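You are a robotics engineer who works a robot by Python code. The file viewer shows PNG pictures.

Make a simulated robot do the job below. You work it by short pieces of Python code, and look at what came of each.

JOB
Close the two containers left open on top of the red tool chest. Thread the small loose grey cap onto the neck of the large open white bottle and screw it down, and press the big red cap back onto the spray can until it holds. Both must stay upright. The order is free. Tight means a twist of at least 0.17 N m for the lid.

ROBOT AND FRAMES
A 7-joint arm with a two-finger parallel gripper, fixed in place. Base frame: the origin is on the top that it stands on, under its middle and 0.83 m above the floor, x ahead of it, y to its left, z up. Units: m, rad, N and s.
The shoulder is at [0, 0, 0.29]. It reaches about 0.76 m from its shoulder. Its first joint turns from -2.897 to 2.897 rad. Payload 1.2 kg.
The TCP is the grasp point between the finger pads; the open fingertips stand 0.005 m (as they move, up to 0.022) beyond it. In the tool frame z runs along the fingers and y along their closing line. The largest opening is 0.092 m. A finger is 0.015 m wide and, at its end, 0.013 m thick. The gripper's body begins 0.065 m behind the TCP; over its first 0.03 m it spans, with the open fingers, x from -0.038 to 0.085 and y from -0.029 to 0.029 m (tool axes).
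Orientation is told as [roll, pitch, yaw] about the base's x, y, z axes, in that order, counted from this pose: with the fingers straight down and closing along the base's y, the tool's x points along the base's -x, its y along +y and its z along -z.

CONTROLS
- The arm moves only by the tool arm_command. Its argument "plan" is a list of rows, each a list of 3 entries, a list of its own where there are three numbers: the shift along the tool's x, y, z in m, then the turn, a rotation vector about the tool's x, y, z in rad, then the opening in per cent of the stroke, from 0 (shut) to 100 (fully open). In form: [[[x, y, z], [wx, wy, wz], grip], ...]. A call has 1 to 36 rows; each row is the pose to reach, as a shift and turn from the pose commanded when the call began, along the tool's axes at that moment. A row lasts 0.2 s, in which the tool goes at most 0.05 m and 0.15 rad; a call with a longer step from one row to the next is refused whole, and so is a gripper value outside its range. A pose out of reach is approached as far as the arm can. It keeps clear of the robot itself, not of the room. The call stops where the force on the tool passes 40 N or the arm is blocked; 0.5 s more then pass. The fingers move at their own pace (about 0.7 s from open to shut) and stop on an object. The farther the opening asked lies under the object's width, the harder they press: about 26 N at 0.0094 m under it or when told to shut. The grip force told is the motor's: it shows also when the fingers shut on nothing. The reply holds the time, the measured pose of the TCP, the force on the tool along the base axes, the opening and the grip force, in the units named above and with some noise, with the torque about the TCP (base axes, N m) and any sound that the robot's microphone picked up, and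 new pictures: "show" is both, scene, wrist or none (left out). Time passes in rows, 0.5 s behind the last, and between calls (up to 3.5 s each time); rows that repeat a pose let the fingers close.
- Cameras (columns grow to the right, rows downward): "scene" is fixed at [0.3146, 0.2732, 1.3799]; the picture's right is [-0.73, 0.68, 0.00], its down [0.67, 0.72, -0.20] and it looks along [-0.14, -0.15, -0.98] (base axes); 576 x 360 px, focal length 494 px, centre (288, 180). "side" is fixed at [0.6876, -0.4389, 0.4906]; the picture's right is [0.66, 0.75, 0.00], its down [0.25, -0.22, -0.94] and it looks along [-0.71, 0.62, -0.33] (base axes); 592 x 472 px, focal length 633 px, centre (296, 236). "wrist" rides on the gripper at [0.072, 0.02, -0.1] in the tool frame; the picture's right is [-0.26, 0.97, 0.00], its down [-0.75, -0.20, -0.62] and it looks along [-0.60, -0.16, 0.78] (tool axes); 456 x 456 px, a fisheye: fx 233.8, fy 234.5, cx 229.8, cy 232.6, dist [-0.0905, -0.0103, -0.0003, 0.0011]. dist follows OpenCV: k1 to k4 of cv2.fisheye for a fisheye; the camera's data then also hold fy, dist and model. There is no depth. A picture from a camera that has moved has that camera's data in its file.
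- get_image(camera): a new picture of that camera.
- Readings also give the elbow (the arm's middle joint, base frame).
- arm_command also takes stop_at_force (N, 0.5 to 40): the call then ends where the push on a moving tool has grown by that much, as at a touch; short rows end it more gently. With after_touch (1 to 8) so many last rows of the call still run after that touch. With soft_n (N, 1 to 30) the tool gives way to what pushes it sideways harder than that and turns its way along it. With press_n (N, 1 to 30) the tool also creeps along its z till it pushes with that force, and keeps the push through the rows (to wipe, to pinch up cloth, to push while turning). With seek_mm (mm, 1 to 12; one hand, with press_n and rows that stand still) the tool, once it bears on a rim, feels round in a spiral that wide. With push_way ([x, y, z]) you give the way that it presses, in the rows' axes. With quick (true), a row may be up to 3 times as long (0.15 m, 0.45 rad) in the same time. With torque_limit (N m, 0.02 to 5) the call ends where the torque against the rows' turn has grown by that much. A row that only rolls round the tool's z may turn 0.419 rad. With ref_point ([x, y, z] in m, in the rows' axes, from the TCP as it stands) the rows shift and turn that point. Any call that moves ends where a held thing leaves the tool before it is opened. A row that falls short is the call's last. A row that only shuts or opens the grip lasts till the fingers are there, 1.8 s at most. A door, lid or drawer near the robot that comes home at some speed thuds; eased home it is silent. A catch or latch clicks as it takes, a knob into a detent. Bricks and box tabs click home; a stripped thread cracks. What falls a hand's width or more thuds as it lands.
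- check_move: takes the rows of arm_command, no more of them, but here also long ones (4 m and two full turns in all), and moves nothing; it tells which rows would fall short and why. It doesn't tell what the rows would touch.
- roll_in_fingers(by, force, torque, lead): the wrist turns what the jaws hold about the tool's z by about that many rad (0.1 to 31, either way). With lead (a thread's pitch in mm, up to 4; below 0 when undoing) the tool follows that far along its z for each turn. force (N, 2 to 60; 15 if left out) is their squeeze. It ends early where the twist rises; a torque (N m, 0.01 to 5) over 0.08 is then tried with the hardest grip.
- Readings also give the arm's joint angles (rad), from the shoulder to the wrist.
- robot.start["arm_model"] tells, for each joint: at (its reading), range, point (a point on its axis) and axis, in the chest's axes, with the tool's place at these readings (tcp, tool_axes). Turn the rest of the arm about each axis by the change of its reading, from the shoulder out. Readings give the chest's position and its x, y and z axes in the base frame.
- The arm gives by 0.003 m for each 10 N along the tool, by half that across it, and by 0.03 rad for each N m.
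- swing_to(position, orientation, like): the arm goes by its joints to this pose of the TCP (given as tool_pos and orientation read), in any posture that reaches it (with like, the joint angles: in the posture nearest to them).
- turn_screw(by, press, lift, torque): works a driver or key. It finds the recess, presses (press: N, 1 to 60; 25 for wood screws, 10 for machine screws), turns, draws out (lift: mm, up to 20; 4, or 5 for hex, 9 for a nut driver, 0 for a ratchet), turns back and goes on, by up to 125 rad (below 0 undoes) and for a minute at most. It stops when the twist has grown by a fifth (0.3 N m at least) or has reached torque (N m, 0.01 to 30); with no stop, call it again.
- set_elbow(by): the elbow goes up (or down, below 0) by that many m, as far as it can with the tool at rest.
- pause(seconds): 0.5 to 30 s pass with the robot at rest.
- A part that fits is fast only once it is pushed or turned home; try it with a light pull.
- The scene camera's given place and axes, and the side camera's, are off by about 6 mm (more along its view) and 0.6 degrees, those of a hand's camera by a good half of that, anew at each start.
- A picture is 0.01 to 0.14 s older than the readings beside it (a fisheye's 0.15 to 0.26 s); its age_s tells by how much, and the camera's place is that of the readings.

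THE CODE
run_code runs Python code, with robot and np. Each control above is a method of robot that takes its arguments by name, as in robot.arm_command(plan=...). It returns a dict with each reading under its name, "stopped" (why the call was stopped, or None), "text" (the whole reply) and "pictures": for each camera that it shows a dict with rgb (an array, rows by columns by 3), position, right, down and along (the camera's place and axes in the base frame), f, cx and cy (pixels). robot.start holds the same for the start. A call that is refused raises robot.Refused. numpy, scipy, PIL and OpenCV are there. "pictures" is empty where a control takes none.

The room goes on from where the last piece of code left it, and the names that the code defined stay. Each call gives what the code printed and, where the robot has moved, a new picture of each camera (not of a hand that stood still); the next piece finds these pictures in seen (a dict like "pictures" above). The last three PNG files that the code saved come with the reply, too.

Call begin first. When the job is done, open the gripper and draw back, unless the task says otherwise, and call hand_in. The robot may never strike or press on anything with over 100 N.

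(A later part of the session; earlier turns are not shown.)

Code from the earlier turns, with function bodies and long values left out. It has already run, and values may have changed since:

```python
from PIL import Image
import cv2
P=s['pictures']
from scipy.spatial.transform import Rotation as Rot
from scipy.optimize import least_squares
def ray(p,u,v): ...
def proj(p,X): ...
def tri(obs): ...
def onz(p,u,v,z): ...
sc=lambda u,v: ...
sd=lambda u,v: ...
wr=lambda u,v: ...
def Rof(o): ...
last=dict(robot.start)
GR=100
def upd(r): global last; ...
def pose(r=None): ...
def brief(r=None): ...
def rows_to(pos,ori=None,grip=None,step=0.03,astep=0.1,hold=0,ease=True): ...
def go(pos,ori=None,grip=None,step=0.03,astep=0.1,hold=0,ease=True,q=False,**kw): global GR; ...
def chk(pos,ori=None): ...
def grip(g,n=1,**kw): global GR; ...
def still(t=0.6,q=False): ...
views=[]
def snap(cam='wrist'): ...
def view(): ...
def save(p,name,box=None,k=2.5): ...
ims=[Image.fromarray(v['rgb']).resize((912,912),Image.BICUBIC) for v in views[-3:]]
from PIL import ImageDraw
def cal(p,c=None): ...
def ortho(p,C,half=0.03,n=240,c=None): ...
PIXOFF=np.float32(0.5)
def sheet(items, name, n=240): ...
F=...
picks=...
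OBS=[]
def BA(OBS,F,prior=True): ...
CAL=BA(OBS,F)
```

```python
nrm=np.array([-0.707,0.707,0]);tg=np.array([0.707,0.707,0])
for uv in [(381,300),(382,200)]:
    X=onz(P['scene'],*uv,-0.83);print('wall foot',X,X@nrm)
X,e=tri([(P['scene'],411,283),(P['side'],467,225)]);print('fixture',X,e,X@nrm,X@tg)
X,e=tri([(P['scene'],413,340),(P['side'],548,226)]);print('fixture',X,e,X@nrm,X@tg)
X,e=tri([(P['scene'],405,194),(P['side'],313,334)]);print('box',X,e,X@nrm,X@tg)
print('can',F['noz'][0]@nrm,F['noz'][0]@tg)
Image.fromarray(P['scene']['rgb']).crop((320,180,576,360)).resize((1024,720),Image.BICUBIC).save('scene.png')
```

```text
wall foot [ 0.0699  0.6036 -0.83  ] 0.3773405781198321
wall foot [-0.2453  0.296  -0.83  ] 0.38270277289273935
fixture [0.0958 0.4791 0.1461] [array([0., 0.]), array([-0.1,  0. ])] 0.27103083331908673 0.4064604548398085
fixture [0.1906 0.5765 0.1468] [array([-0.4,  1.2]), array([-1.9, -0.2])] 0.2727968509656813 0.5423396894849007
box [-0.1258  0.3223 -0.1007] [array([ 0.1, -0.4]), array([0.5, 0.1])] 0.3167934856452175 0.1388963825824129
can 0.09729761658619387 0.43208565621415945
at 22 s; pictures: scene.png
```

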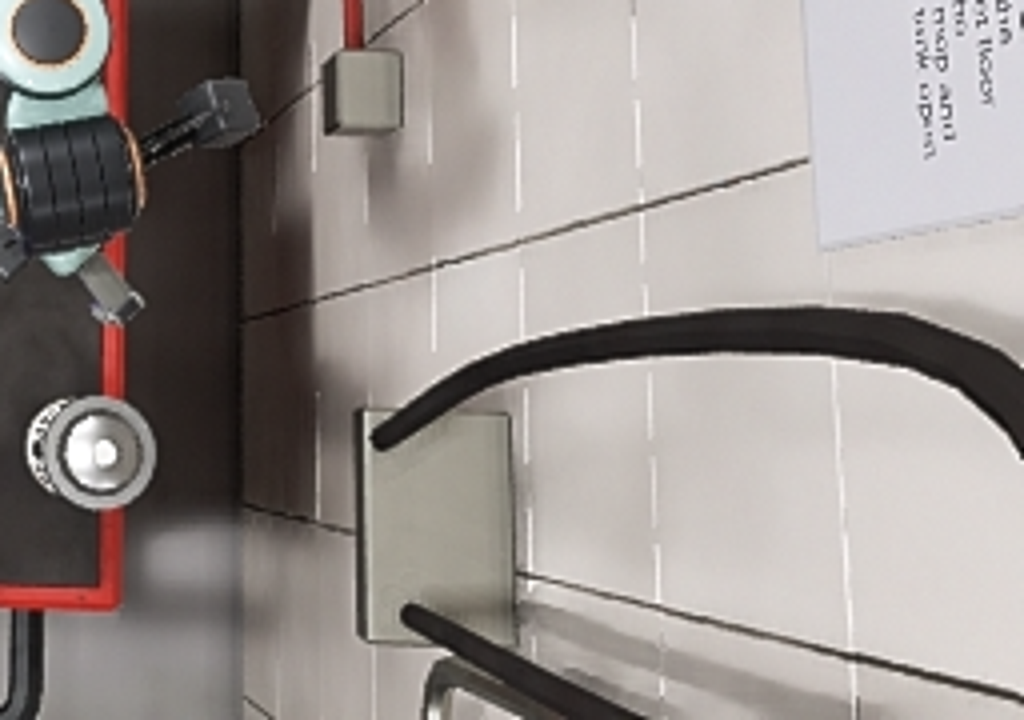

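```python
go([0.267,0.179,0.34],[0,0,3.0],q=True)
go([0.237,0.374,0.34],[0,0,3.0],q=True)
go([0.237,0.374,0.27],[0,0,3.0]); view()
for yaw in [1.6,0.2,-1.2]:
    go([0.237,0.374,0.27],[0,0,yaw],astep=0.11); view()
C=np.array([0.2368,0.3744,0.172])
sheet([[(v,C,0.045,[0.0325]) for v in views[-4:]],[(v,F['noz'][0],0.02,[0.006]) for v in views[-4:]]],'s.png',n=360)
save(views[-2],'w.png',(150,90,310,250),6)
```

```text
{'clock': 27.3, 'tool_pos': [0.2374, 0.373, 0.2716], 'orientation': [-0.001, 0.003, 2.999], 'ft_force': [-0.1, 0.5, -0.3], 'wrist_torque': [0.02, 0.0, 0.02], 'opening': 0.0918, 'finger_force': 0.1, 'joint angles': [-1.075, 0.552, -0.155, 1.337, -0.251, 1.246, -1.82], 'stopped': None}
   >> ["joints allow a turn about the tool's z of: [5.934, -1.92]"]
{'clock': 31.6, 'tool_pos': [0.238, 0.3749, 0.2689], 'orientation': [-0.001, 0.0, 1.6], 'ft_force': [-0.6, 0.2, 0.1], 'wrist_torque': [-0.02, 0.0, 0.01], 'opening': 0.0918, 'finger_force': 0.0, 'joint angles': [-0.942, 0.559, 0.143, 1.332, 0.239, 1.248, -0.763], 'stopped': None}
   >> ["joints allow a turn about the tool's z of: [4.538, -3.316]"]
{'clock': 36.1, 'tool_pos': [0.2368, 0.3748, 0.2705], 'orientation': [0.002, 0.002, 0.208], 'ft_force': [-0.8, 0.3, -0.2], 'wrist_torque': [-0.01, -0.03, -0.02], 'opening': 0.0918, 'finger_force': 0.0, 'joint angles': [-0.829, 0.606, 0.431, 1.278, 0.738, 1.213, 0.278], 'stopped': None}
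   >> ["joints allow a turn about the tool's z of: [3.142, -4.712]"]
{'clock': 40.4, 'tool_pos': [0.2351, 0.372, 0.2704], 'orientation': [0.0, 0.002, -1.196], 'ft_force': [0.7, -0.7, 0.7], 'wrist_torque': [0.0, 0.03, 0.02], 'opening': 0.0918, 'finger_force': 0.1, 'joint angles': [-0.742, 0.705, 0.712, 1.169, 1.218, 1.103, 1.34], 'stopped': None}
   >> ["joints allow a turn about the tool's z of: [1.745, -6.109]"]
at 41 s; pictures: scene, wrist, side, s.png, w.png
```

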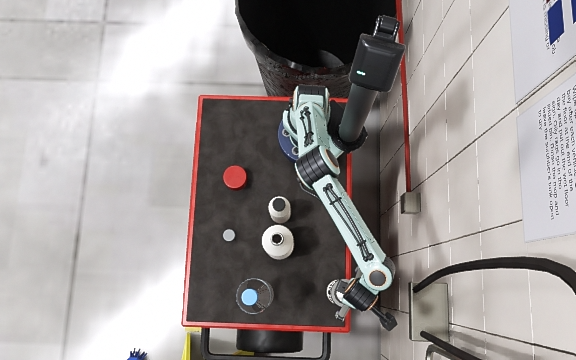

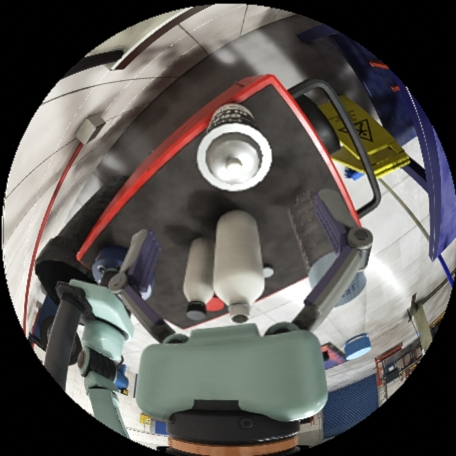

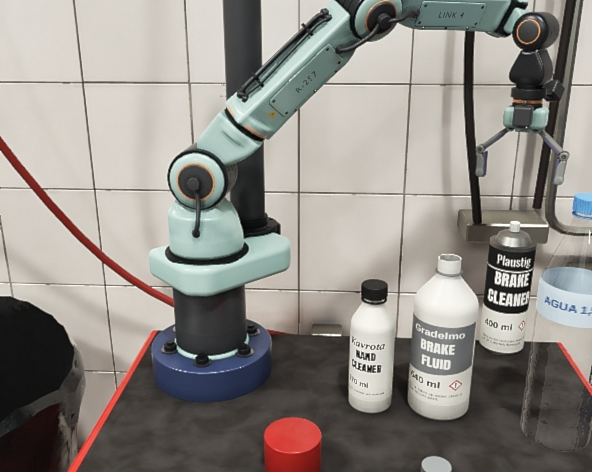

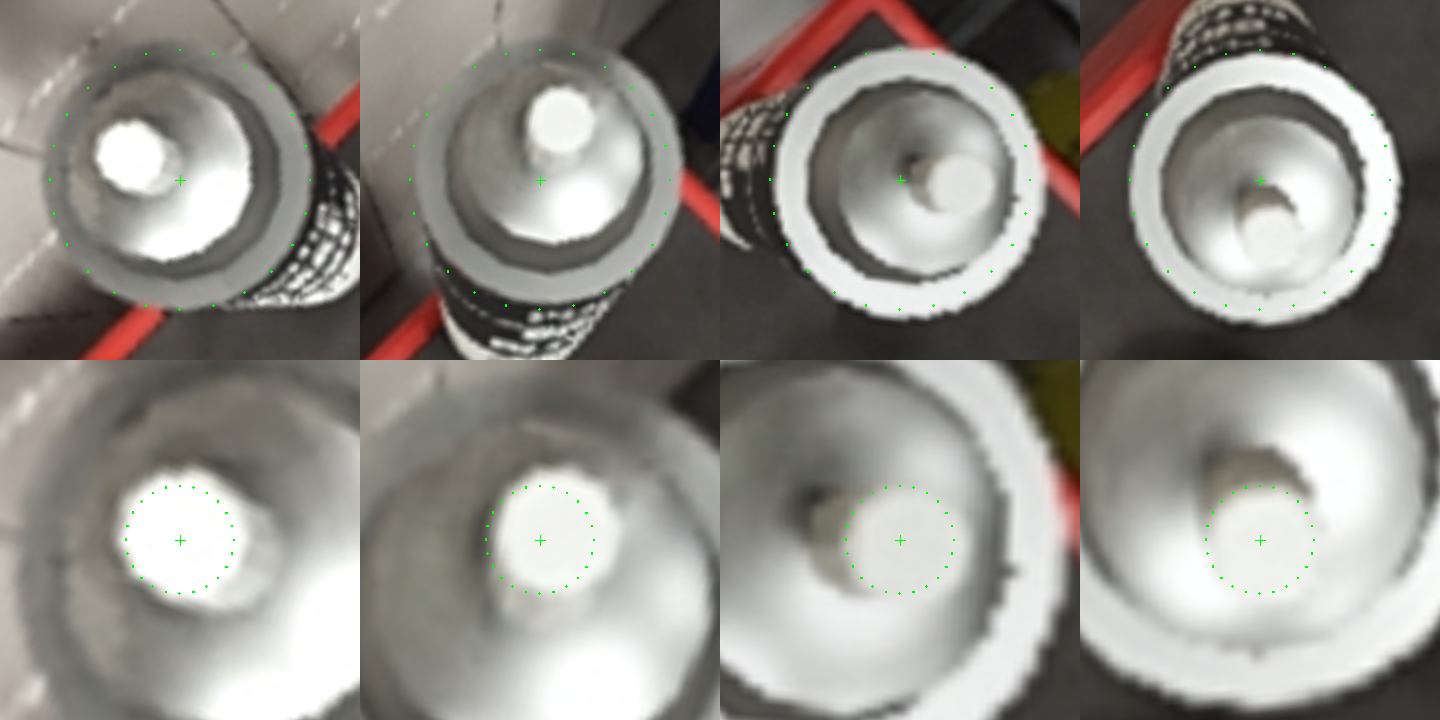

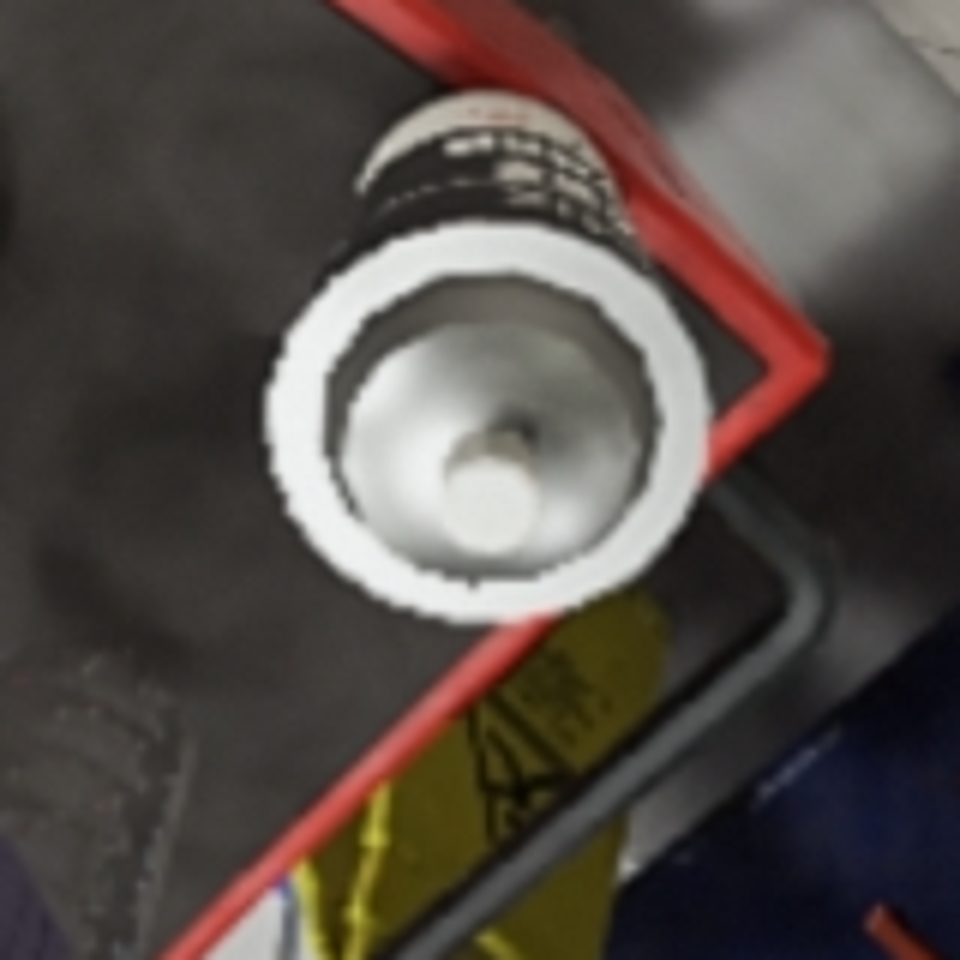

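```python
def addobs(k,C,half,n,d):
    for i,(u,v) in d.items():
        X=C+np.array([(u-n/2)/(n/2)*half,-(v-n/2)/(n/2)*half,0])
        OBS.append((k,i,proj(cal(views[i]),X)[0]))
print(len(views))
F['ring']=[C.copy(),0.0335]
addobs('ring',C,0.045,360,{6:(176,174),7:(190,169),8:(191,184),9:(186,189)})
addobs('noz',F['noz'][0],0.02,360,{6:(182,173),7:(196,169),8:(186,179),9:(186,185)})
CAL=BA(OBS,F)
go([0.237,0.374,0.36],[0,0,-1.2],q=True)
go([0.237,0.33,0.38],[0,0,0.3])
print(last['elbow'])
chk([0.26,0.05,0.38],[0,0,0])
```

```text
10
cal [-0.0006 -0.0003 -0.0001 -0.0071 -0.0041 -0.0007] [0.0003 0.0019 0.0024 0.002  0.0014 0.0014] rms px 0.49053053186386325
black [0.2065 0.1088 0.1752] [0.0004 0.0004 0.0032]
grey [0.3506 0.0579 0.0242] [0.0009 0.0012 0.0048]
neck [0.2693 0.1713 0.2114] [0.0002 0.0003 0.0032]
noz [0.2375 0.3747 0.2038] [0.0002 0.0002 0.0031]
red [ 0.2319 -0.0472  0.0478] [0.0007 0.0018 0.0042]
ring [0.2381 0.3746 0.1772] [0.0002 0.0002 0.0032]
{'clock': 46.7, 'tool_pos': [0.24, 0.3313, 0.3814], 'orientation': [-0.001, 0.001, 0.302], 'ft_force': [-0.5, 0.5, -0.3], 'wrist_torque': [-0.02, 0.03, -0.01], 'opening': 0.0918, 'finger_force': 0.1, 'joint angles': [-0.984, 0.398, -0.005, 1.168, 0.284, 1.576, 0.394], 'stopped': None}
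   >> ["joints allow a turn about the tool's z of: [3.665, -5.061]"]
[0.0769, 0.1161, 0.5462]
every row is in reach
at 47 s; pictures: scene, wrist, side
```

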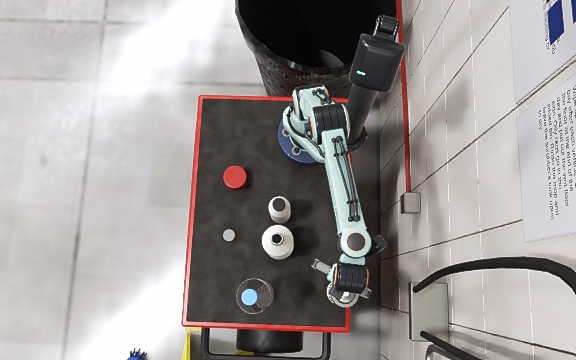

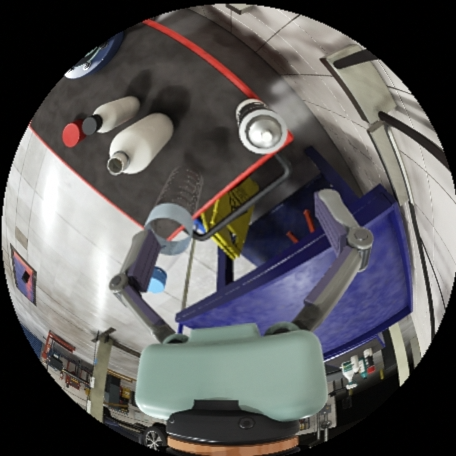

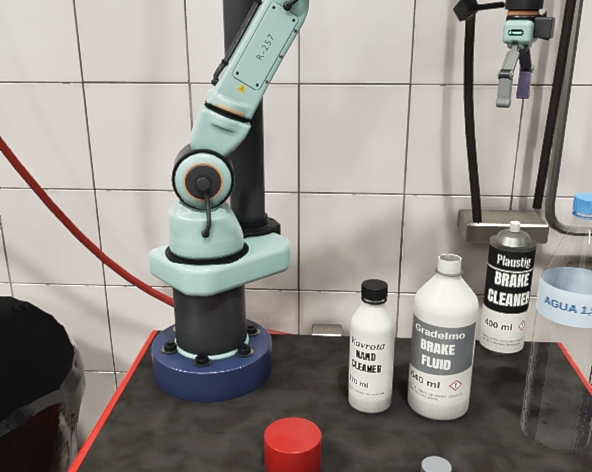

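```python
go([0.27,0.10,0.36],[0,0,0.6],q=True)
go([0.25,-0.047,0.28],[0,0,0.8],q=True); view()
chk([0.232,-0.047,0.12],[0,0,0.8])
go([0.232,-0.047,0.12],[0,0,0.8]); view()
sheet([[(v,F['red'][0],0.045,[0.0325]) for v in views[-2:]],[(v,F['grey'][0],0.03,[0.0165]) for v in views[-2:]]],'s.png',n=360)
```

```text
every row is in reach
{'clock': 54.1, 'tool_pos': [0.2316, -0.0463, 0.1209], 'orientation': [-0.001, 0.005, 0.797], 'ft_force': [0.4, -0.9, -0.8], 'wrist_torque': [-0.01, -0.02, 0.0], 'opening': 0.0918, 'finger_force': 0.0, 'joint angles': [-0.033, 0.302, -0.274, 2.487, -0.084, 0.365, -0.995], 'stopped': None}
   >> ["joints allow a turn about the tool's z of: [4.014, -1.92]"]
at 55 s; pictures: scene, wrist, side, s.png
```

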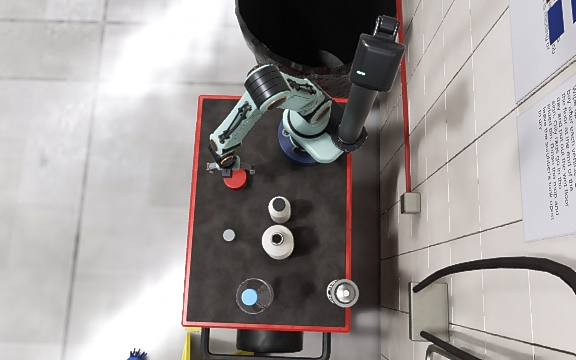

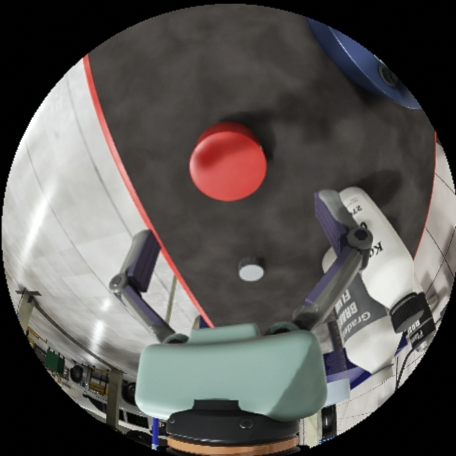

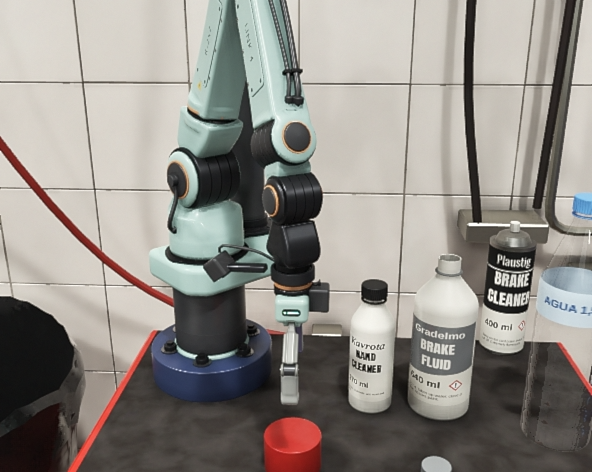

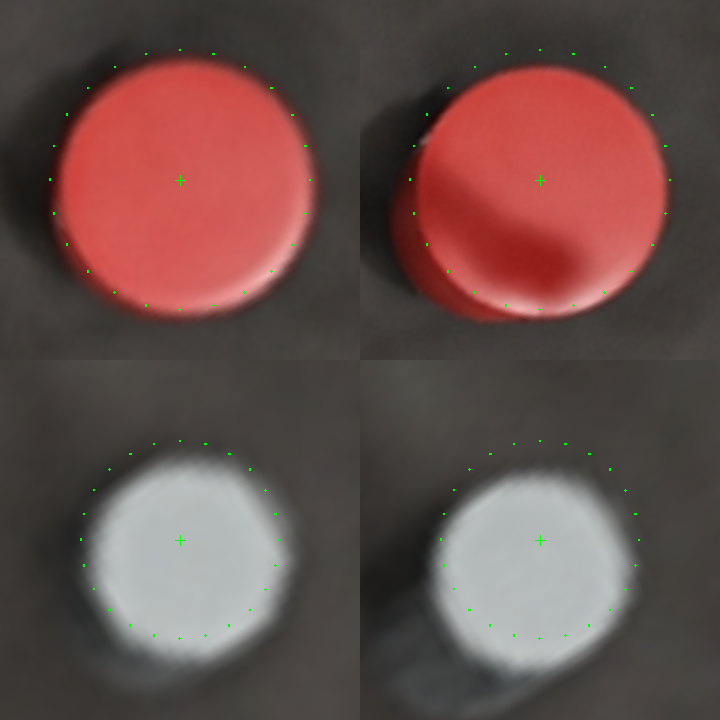

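```python
addobs('red',F['red'][0],0.045,360,{10:(186,186),11:(182,191)})
addobs('grey',F['grey'][0],0.03,360,{10:(189,201),11:(173,211)})
CAL=BA(OBS,F)
go([0.232,-0.049,0.10],[0,0,2.6],astep=0.11); view()
go([0.232,-0.049,0.10],[0,0,1.3],astep=0.11); view()
sheet([[(v,F['red'][0],0.045,[0.0315]) for v in views[-4:]],[(v,F['grey'][0],0.03,[0.0165]) for v in views[-4:]]],'s.png',n=360)
```

```text
cal [-0.0008  0.0001 -0.     -0.0046 -0.0013 -0.0049] [0.0003 0.0019 0.0024 0.0015 0.0011 0.0013] rms px 0.49739210633472114
black [0.2067 0.1084 0.1745] [0.0004 0.0004 0.0031]
grey [0.3526 0.0566 0.0193] [0.0004 0.0003 0.0031]
neck [0.2693 0.1713 0.211 ] [0.0002 0.0003 0.0031]
noz [0.2373 0.3747 0.2035] [0.0002 0.0002 0.0031]
red [ 0.2331 -0.0492  0.0452] [0.0004 0.0003 0.0031]
ring [0.2381 0.3746 0.1768] [0.0002 0.0002 0.0032]
{'clock': 59.5, 'tool_pos': [0.2326, -0.0483, 0.0991], 'orientation': [-0.002, -0.001, 2.602], 'ft_force': [-1.0, -0.1, -0.1], 'wrist_torque': [0.0, 0.0, -0.02], 'opening': 0.0918, 'finger_force': 0.1, 'joint angles': [-0.049, 0.398, -0.316, 2.485, -0.127, 0.274, -2.81], 'stopped': None}
   >> ["joints allow a turn about the tool's z of: [5.76, -0.175]"]
{'clock': 63.7, 'tool_pos': [0.2314, -0.0497, 0.1003], 'orientation': [-0.003, -0.001, 1.308], 'ft_force': [1.4, -0.2, 0.2], 'wrist_torque': [0.04, -0.01, -0.01], 'opening': 0.0918, 'finger_force': 0.0, 'joint angles': [-0.033, 0.391, -0.3, 2.491, -0.119, 0.269, -1.52], 'stopped': None}
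   >> ["joints allow a turn about the tool's z of: [4.363, -1.396]"]
at 64 s; pictures: scene, wrist, side, s.png
```

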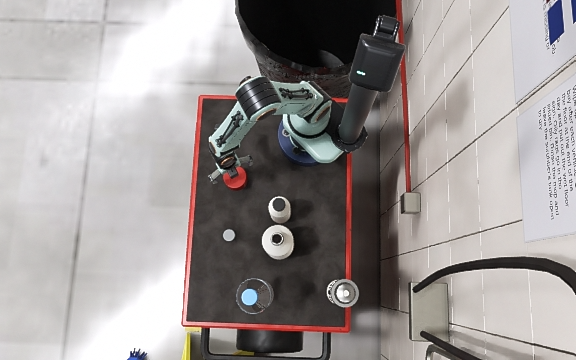

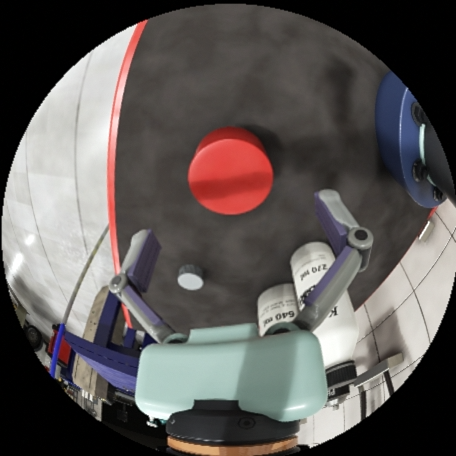

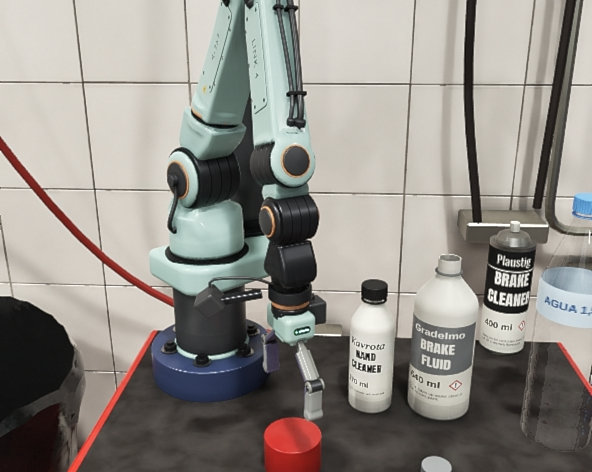

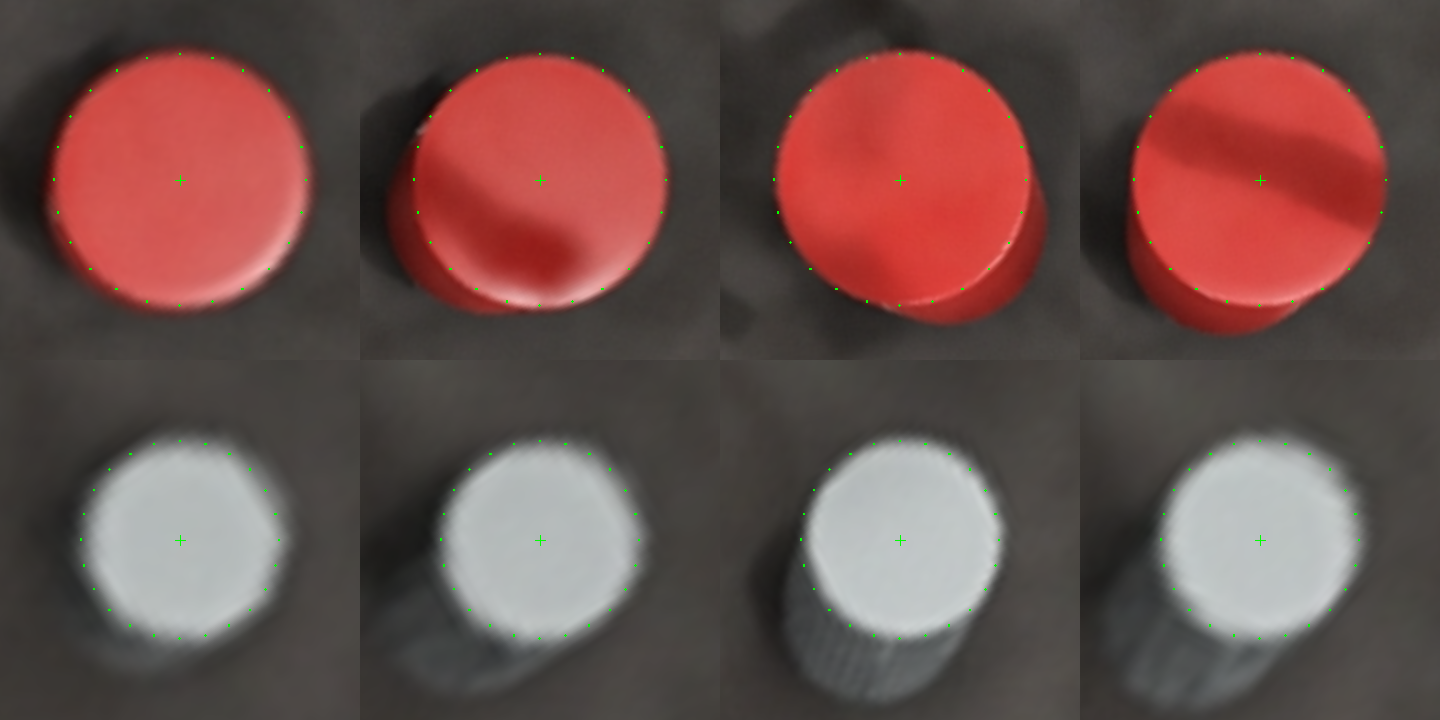

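```python
def fine(pos,ori,tol=0.0005,atol=0.005,n=4,**kw):
    for i in range(n):
        p,R=pose()
        e=np.linalg.norm(p-pos);a=np.linalg.norm(Rot.from_matrix(R.T@Rof(ori)).as_rotvec())
        if e<tol and a<atol: break
        r=go(pos,ori,hold=1,q=True,**kw)
        if r['stopped']: break
    brief()
go([0.2333,-0.049,0.06],[0,0,1.3],q=True)
fine([0.2333,-0.049,0.06],[0,0,1.3])
go([0.2333,-0.049,0.031],[0,0,1.3],step=0.01,stop_at_force=6)
fine([0.2333,-0.049,0.031],[0,0,1.3])
p=view()
sheet([[(p,F['red'][0],0.06,[0.0315])]],'s.png',n=600)
```

```text
{'clock': 67.4, 'tool_pos': [0.233, -0.0481, 0.059], 'orientation': [-0.003, -0.003, 1.3], 'ft_force': [-0.9, 0.5, -0.7], 'wrist_torque': [-0.01, -0.01, -0.01], 'opening': 0.0918, 'finger_force': 0.0, 'joint angles': [-0.014, 0.576, -0.278, 2.478, -0.152, 0.099, -1.503], 'stopped': None}
   >> ["joints allow a turn about the tool's z of: [4.363, -1.396]"]
{'clock': 69.0, 'tool_pos': [0.2327, -0.0498, 0.0303], 'orientation': [0.001, 0.008, 1.299], 'ft_force': [0.7, 0.7, 0.5], 'wrist_torque': [-0.02, -0.04, 0.0], 'opening': 0.0918, 'finger_force': 0.0, 'joint angles': [-0.026, 0.703, -0.284, 2.452, -0.175, 0.009, -1.491], 'stopped': None}
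   >> ["joints allow a turn about the tool's z of: [4.363, -1.396]"]
{'clock': 71.4, 'tool_pos': [0.2338, -0.0502, 0.031], 'orientation': [-0.004, -0.002, 1.299], 'ft_force': [0.0, 0.6, -0.2], 'wrist_torque': [0.0, -0.03, 0.02], 'opening': 0.0918, 'finger_force': 0.0, 'joint angles': [-0.017, 0.7, -0.284, 2.452, -0.183, 0.007, -1.499], 'stopped': None}
   >> ["joints allow a turn about the tool's z of: [4.363, -1.396]"]
at 72 s; pictures: scene, wrist, side, s.png
```

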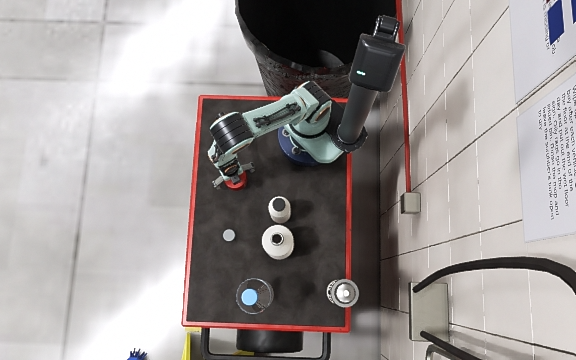

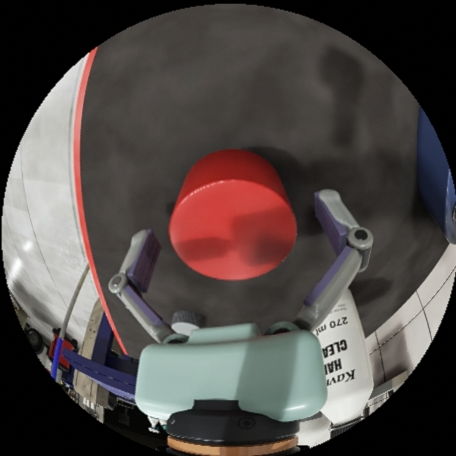

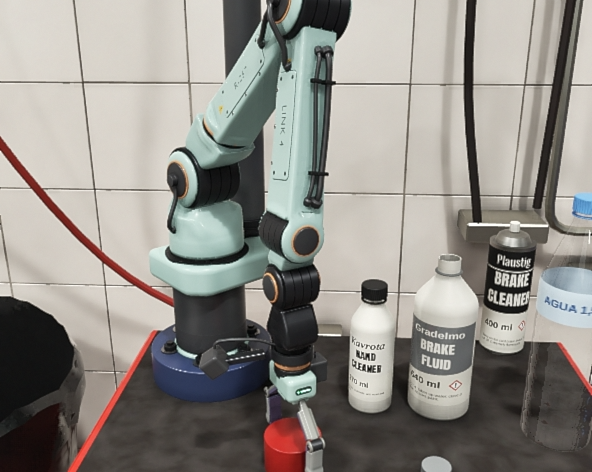

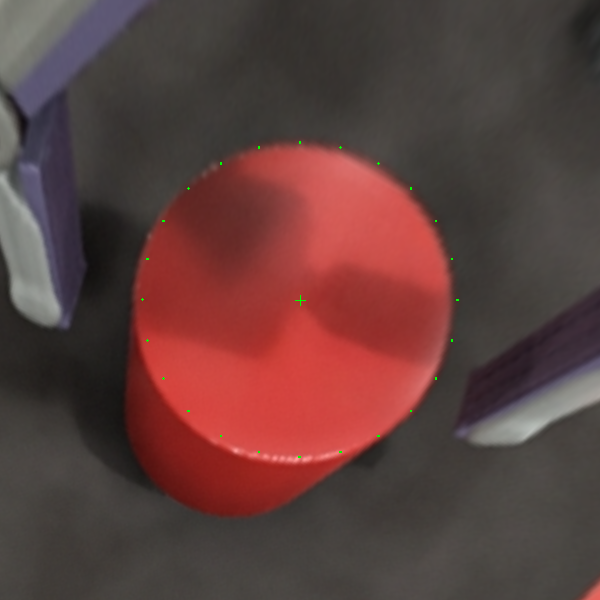

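```python
grip(74); grip(58,3)
pg=view(); 
go([0.2333,-0.049,0.10],[0,0,1.3],step=0.015)
p=view(); brief()
tcp,R=pose()
sheet([[(pg,F['red'][0],0.06,[0.0315]),(p,tcp+[0,0,0.0142],0.06,[0.0315])]],'s.png',n=600)
```

```text
{'clock': 72.6, 'tool_pos': [0.2338, -0.0505, 0.0309], 'orientation': [0.001, -0.006, 1.305], 'ft_force': [0.2, 0.4, -0.3], 'wrist_torque': [-0.01, 0.0, 0.0], 'opening': 0.0683, 'finger_force': 0.1, 'joint angles': [-0.014, 0.702, -0.286, 2.447, -0.187, 0.016, -1.51], 'stopped': None}
   >> ['mean force: [-0.05, -0.17, 0.09]', "joints allow a turn about the tool's z of: [4.363, -1.396]"]
{'clock': 73.8, 'tool_pos': [0.2338, -0.0504, 0.0309], 'orientation': [0.001, -0.006, 1.305], 'ft_force': [0.3, 0.4, -0.4], 'wrist_torque': [0.0, 0.01, 0.01], 'opening': 0.0648, 'finger_force': 26.0, 'joint angles': [-0.014, 0.702, -0.284, 2.447, -0.187, 0.016, -1.51], 'stopped': None}
   >> ['mean force: [-0.05, 0.04, 0.19]', "joints allow a turn about the tool's z of: [4.363, -1.396]"]
{'clock': 76.1, 'tool_pos': [0.2342, -0.0483, 0.0998], 'orientation': [0.005, 0.003, 1.297], 'ft_force': [0.3, -0.1, 1.1], 'wrist_torque': [0.02, -0.01, 0.01], 'opening': 0.0648, 'finger_force': 25.6, 'joint angles': [-0.059, 0.4, -0.316, 2.482, -0.122, 0.279, -1.494], 'stopped': None}
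   >> ["joints allow a turn about the tool's z of: [4.363, -1.396]"]
{'clock': 76.6, 'tool_pos': [0.2341, -0.0483, 0.1001], 'orientation': [0.005, 0.003, 1.297], 'ft_force': [0.2, -0.4, -0.3], 'wrist_torque': [0.0, -0.01, 0.01], 'opening': 0.0648, 'finger_force': 25.7, 'joint angles': [-0.059, 0.398, -0.316, 2.482, -0.122, 0.281, -1.494], 'stopped': None}
   >> ['mean force: [0.22, 0.37, 0.21]']
at 77 s; pictures: scene, wrist, side, s.png
```

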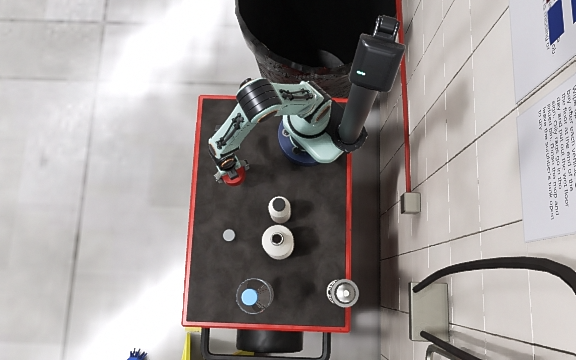

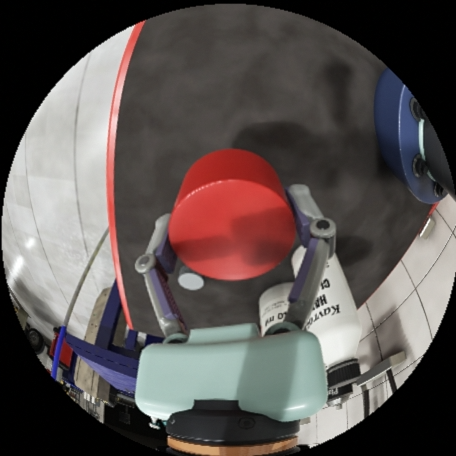

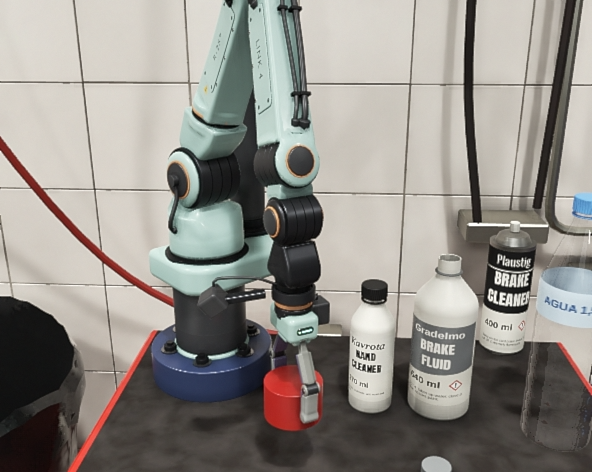

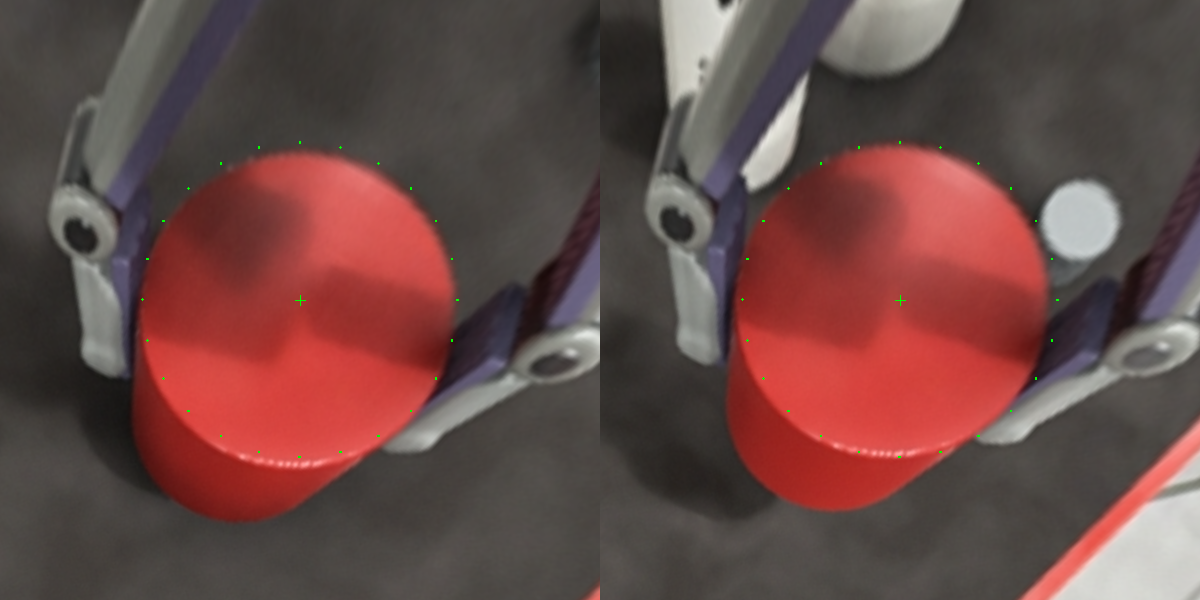

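```python
go([0.25,-0.049,0.32],[0,0,1.3],q=True)
go([0.27,0.14,0.33],[0,0,1.3],q=True)
go([0.238,0.3746,0.32],[0,0,1.3],q=True)
go([0.238,0.3746,0.26],[0,0,1.3],step=0.015,hold=2)
p=view(); brief()
tcp,R=pose()
sheet([[(p,F['ring'][0],0.06,[0.0335]),(p,tcp+[0,0,0.0142],0.06,[0.0315])]],'s.png',n=600)
ps=snap('side'); save(ps,'side.png',(450,120,580,300),6)
```

```text
{'clock': 86.1, 'tool_pos': [0.2398, 0.3738, 0.2598], 'orientation': [0.004, 0.001, 1.296], 'ft_force': [-0.4, 0.5, 0.5], 'wrist_torque': [0.03, 0.01, 0.04], 'opening': 0.0648, 'finger_force': 25.8, 'joint angles': [-0.918, 0.571, 0.182, 1.346, 0.279, 1.222, -0.487], 'stopped': None}
   >> ['mean force: [0.22, 0.28, -0.03]', "joints allow a turn about the tool's z of: [4.189, -3.665]"]
{'clock': 86.6, 'tool_pos': [0.2398, 0.3737, 0.2597], 'orientation': [0.004, 0.001, 1.296], 'ft_force': [-0.5, 0.0, -0.7], 'wrist_torque': [0.01, 0.01, 0.0], 'opening': 0.0648, 'finger_force': 25.5, 'joint angles': [-0.918, 0.571, 0.182, 1.346, 0.279, 1.222, -0.487], 'stopped': None}
   >> ['mean force: [-0.09, 0.13, 0.41]']
at 87 s; pictures: scene, wrist, side, s.png, side.png
```

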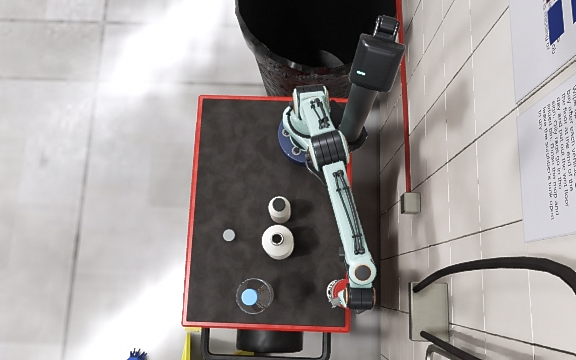

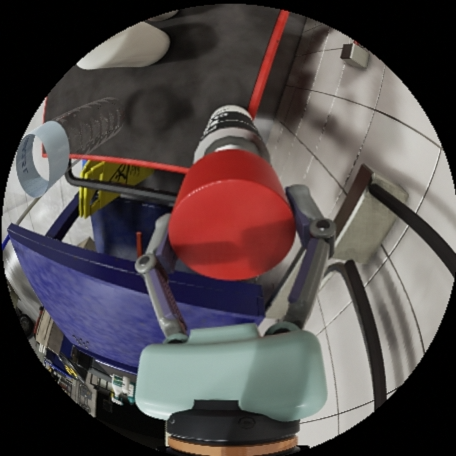

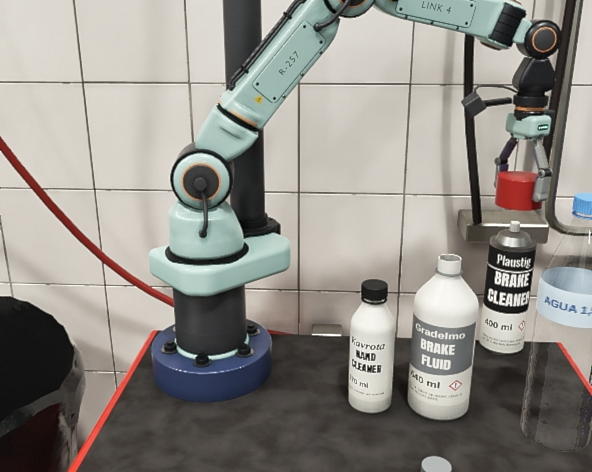

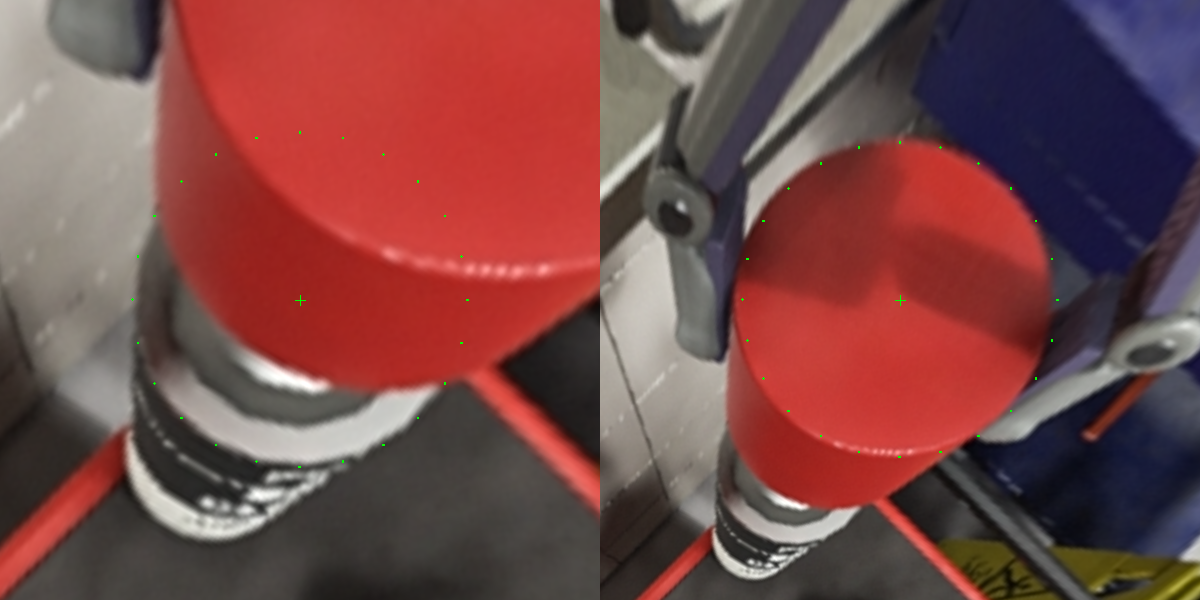

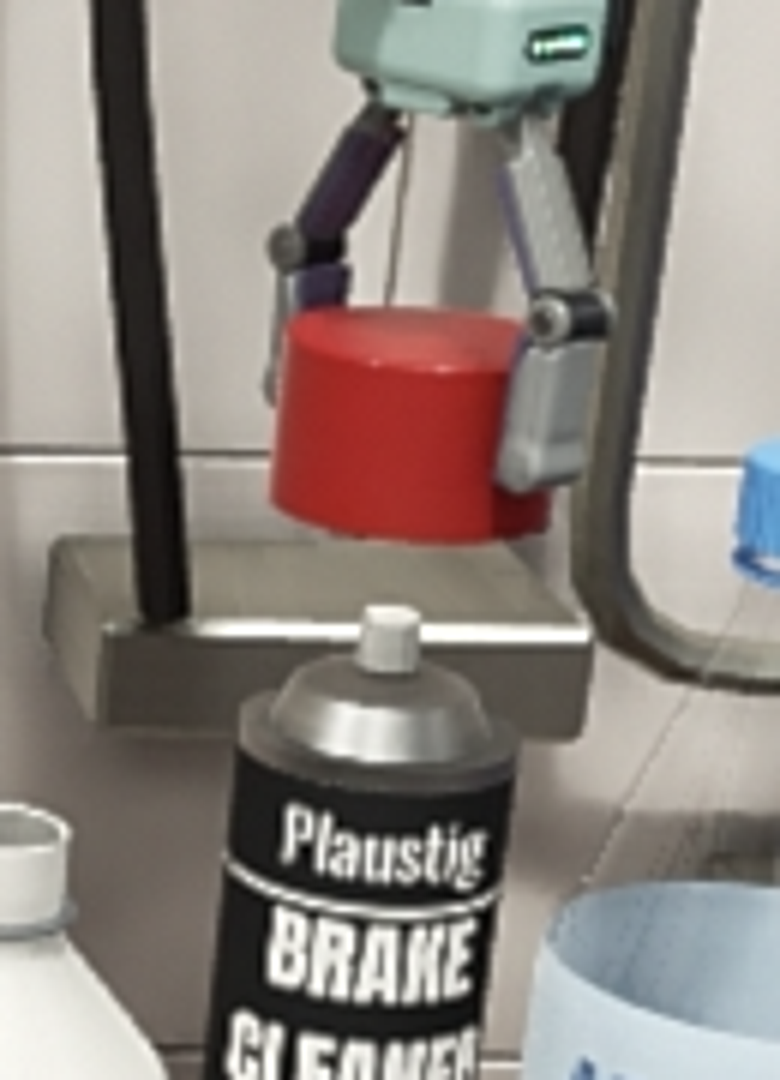

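```python
def rel(d,w=(0,0,0),n=1,hold=0,g=None,q=False,**kw):
    # d, w in base axes, relative to commanded pose
    global GR
    p,R=pose(); dt=R.T@np.array(d,float); wt=R.T@np.array(w,float)
    if g is not None: GR=g
    rows=[[list(map(float,dt*(i+1)/n)),list(map(float,wt*(i+1)/n)),GR] for i in range(n)]
    rows+=[rows[-1]]*hold
    r=upd(robot.arm_command(plan=rows,**kw))
    if not q or r['stopped']: brief(r)
    return r
rel([-0.0004,0.0004,-0.039],n=10,stop_at_force=3)
p=view(); brief()
tcp,R=pose()
sheet([[(p,F['ring'][0],0.05,[0.0335]),(p,tcp+[-0.0013,0.0003,-0.031],0.05,[0.033]),(p,tcp+[-0.0013,0.0003,0.0142],0.05,[0.0315])]],'s.png',n=500)
ps=snap('side'); save(ps,'side.png',(470,160,570,280),8)
```

```text
{'clock': 89.1, 'tool_pos': [0.2381, 0.3758, 0.2204], 'orientation': [0.004, 0.001, 1.296], 'ft_force': [-0.2, -0.2, 0.0], 'wrist_torque': [-0.02, 0.01, 0.03], 'opening': 0.0648, 'finger_force': 26.3, 'joint angles': [-0.897, 0.616, 0.211, 1.424, 0.262, 1.1, -0.459], 'stopped': None}
   >> ["joints allow a turn about the tool's z of: [4.189, -3.316]"]
{'clock': 89.6, 'tool_pos': [0.2381, 0.3757, 0.2203], 'orientation': [0.004, 0.001, 1.296], 'ft_force': [0.0, 0.6, -0.8], 'wrist_torque': [-0.02, 0.01, 0.02], 'opening': 0.0648, 'finger_force': 26.3, 'joint angles': [-0.897, 0.616, 0.209, 1.424, 0.262, 1.1, -0.459], 'stopped': None}
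   >> ['mean force: [0.08, 0.18, 0.27]']
at 90 s; pictures: scene, wrist, side, s.png, side.png
```

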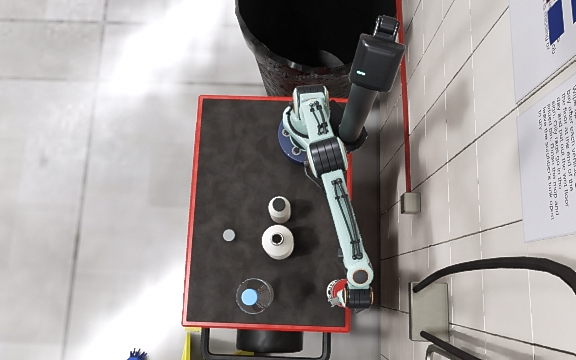

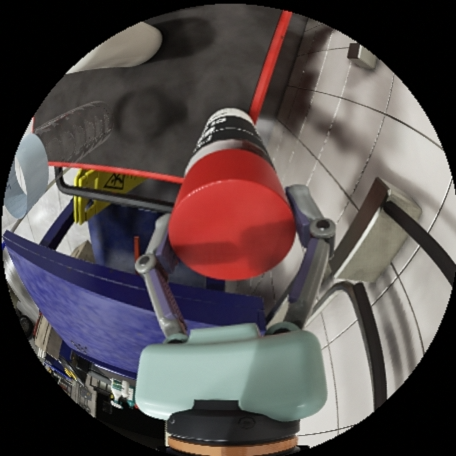

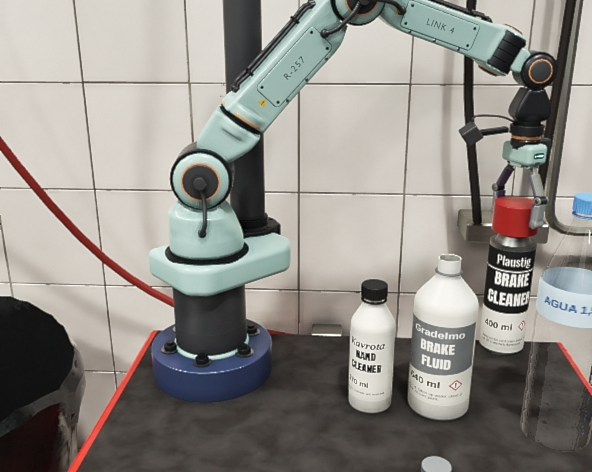

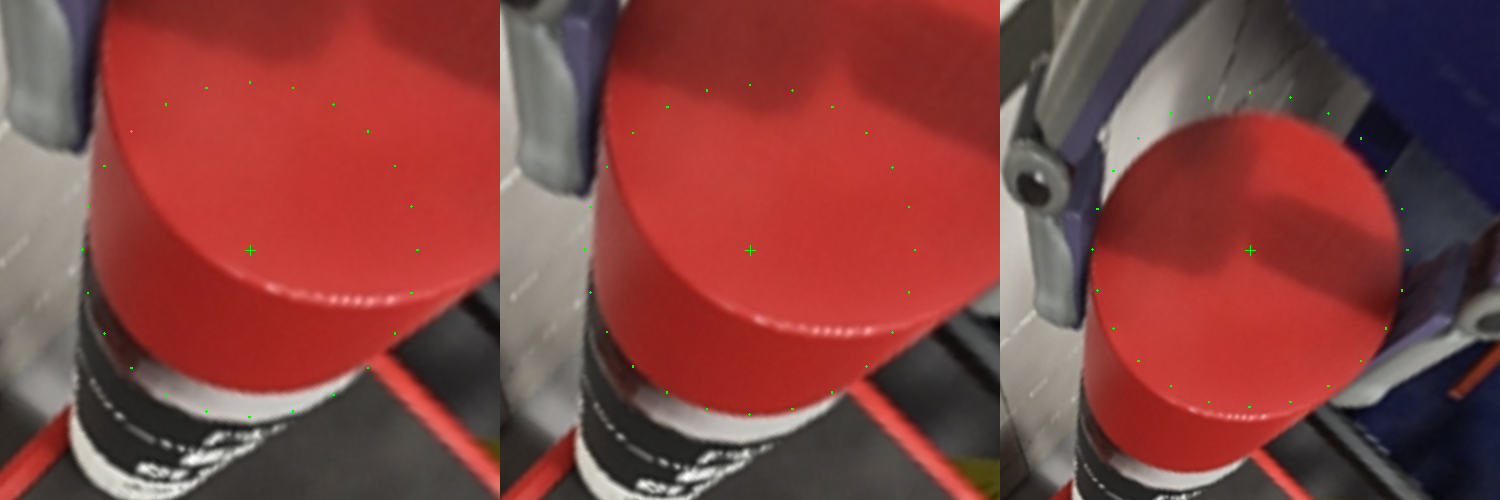

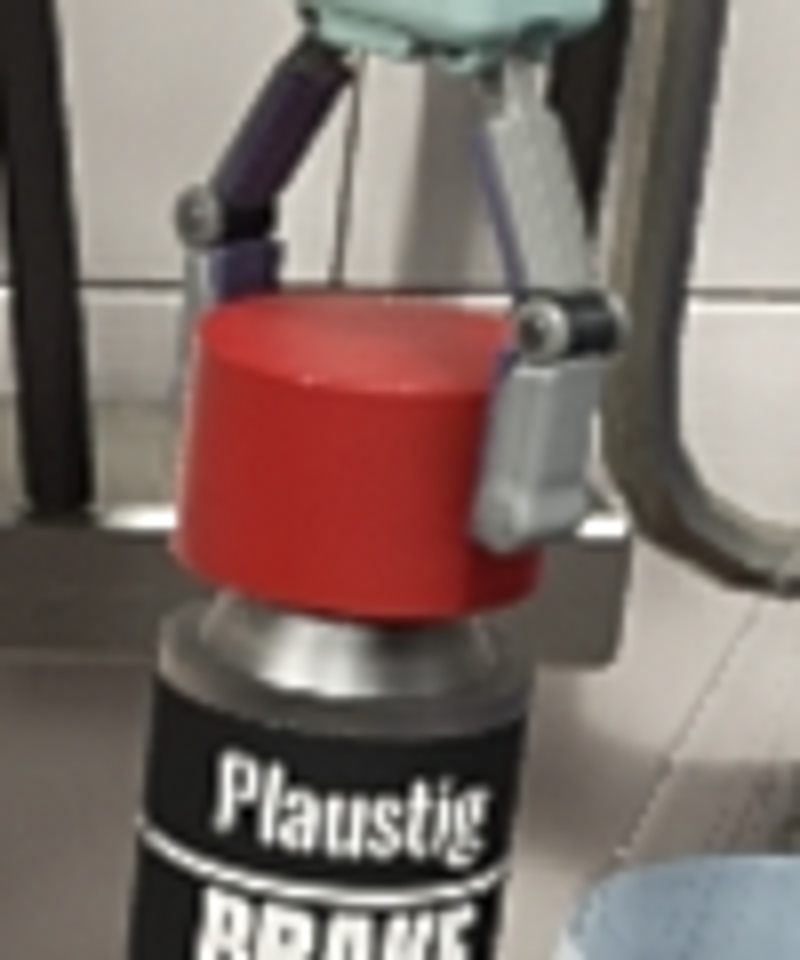

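```python
for i,v in enumerate(views):
    M=np.c_[v['right'],v['down'],v['along']]
    if i==0: M0=v['R'].T@M
    print(i,v['tcp'],(v['R'].T@(v['position']-v['tcp'])*1000).round(1),(Rot.from_matrix(M0.T@v['R'].T@M).as_rotvec()*1000).round(1))
a=views[-1]['rgb'];b=views[-2]['rgb'];c=views[-3]['rgb']
Image.fromarray(np.hstack([x[130:300,150:320] for x in (c,b,a)])).resize((1530,510),Image.BICUBIC).save('s.png')
```

```text
0 [0.201  0.2562 0.416 ] [  73.    19.2 -100.6] [-0.  0.  0.]
1 [0.2653 0.1791 0.4   ] [ 71.7  19.7 -99.4] [ 0.5 -0.8 -1.1]
2 [0.268  0.1794 0.2889] [  74.5   19.4 -100.7] [ 3.1 -1.8  0.1]
3 [0.2677 0.1787 0.2912] [ 72.7  18.8 -99.7] [-1.5 -4.9  1.8]
4 [0.2676 0.1786 0.2886] [  72.2   20.8 -101. ] [-1.1 -2.6  1.2]
5 [0.2659 0.1807 0.2914] [ 71.6  22.  -98.9] [-2.  -4.7  2.6]
6 [0.2375 0.3729 0.2716] [  71.8   19.3 -102. ] [-0.2 -3.4 -0.5]
7 [0.2379 0.3749 0.2689] [  71.6   20.2 -100.1] [-1.4 -2.5  4.8]
8 [0.2369 0.3748 0.2704] [  74.1   18.9 -100.5] [ 0.8 -0.5  2.6]
9 [0.2351 0.3719 0.2703] [ 72.5  19.9 -98.7] [-0.9 -1.8  2.4]
10 [ 0.25   -0.0477  0.2796] [  72.    20.  -101.3] [-2.  -2.9  3.6]
11 [ 0.2321 -0.0463  0.1209] [  73.9   19.2 -100.7] [-2.8 -0.6  3.3]
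12 [ 0.2327 -0.0483  0.0989] [  72.3   19.8 -101.2] [-1.3 -2.7  2.3]
13 [ 0.2314 -0.0497  0.1003] [  72.    19.3 -100.8] [ 0.6 -3.2  2.4]
14 [ 0.2338 -0.0506  0.0309] [  72.    20.8 -101.4] [ 0.4 -1.   2.6]
15 [ 0.2338 -0.0504  0.0309] [  72.1   19.9 -100.5] [ 2.  -2.   2.2]
16 [ 0.2341 -0.0483  0.1001] [ 71.5  20.7 -99.9] [-0.  -4.2  2.1]
17 [0.2398 0.3737 0.2597] [  71.7   20.8 -101. ] [-0.9 -3.4  3.1]
18 [0.2381 0.3757 0.2203] [ 73.4  20.1 -99.4] [ 1.7 -4.6  1.6]
at 90 s; pictures: s.png
```

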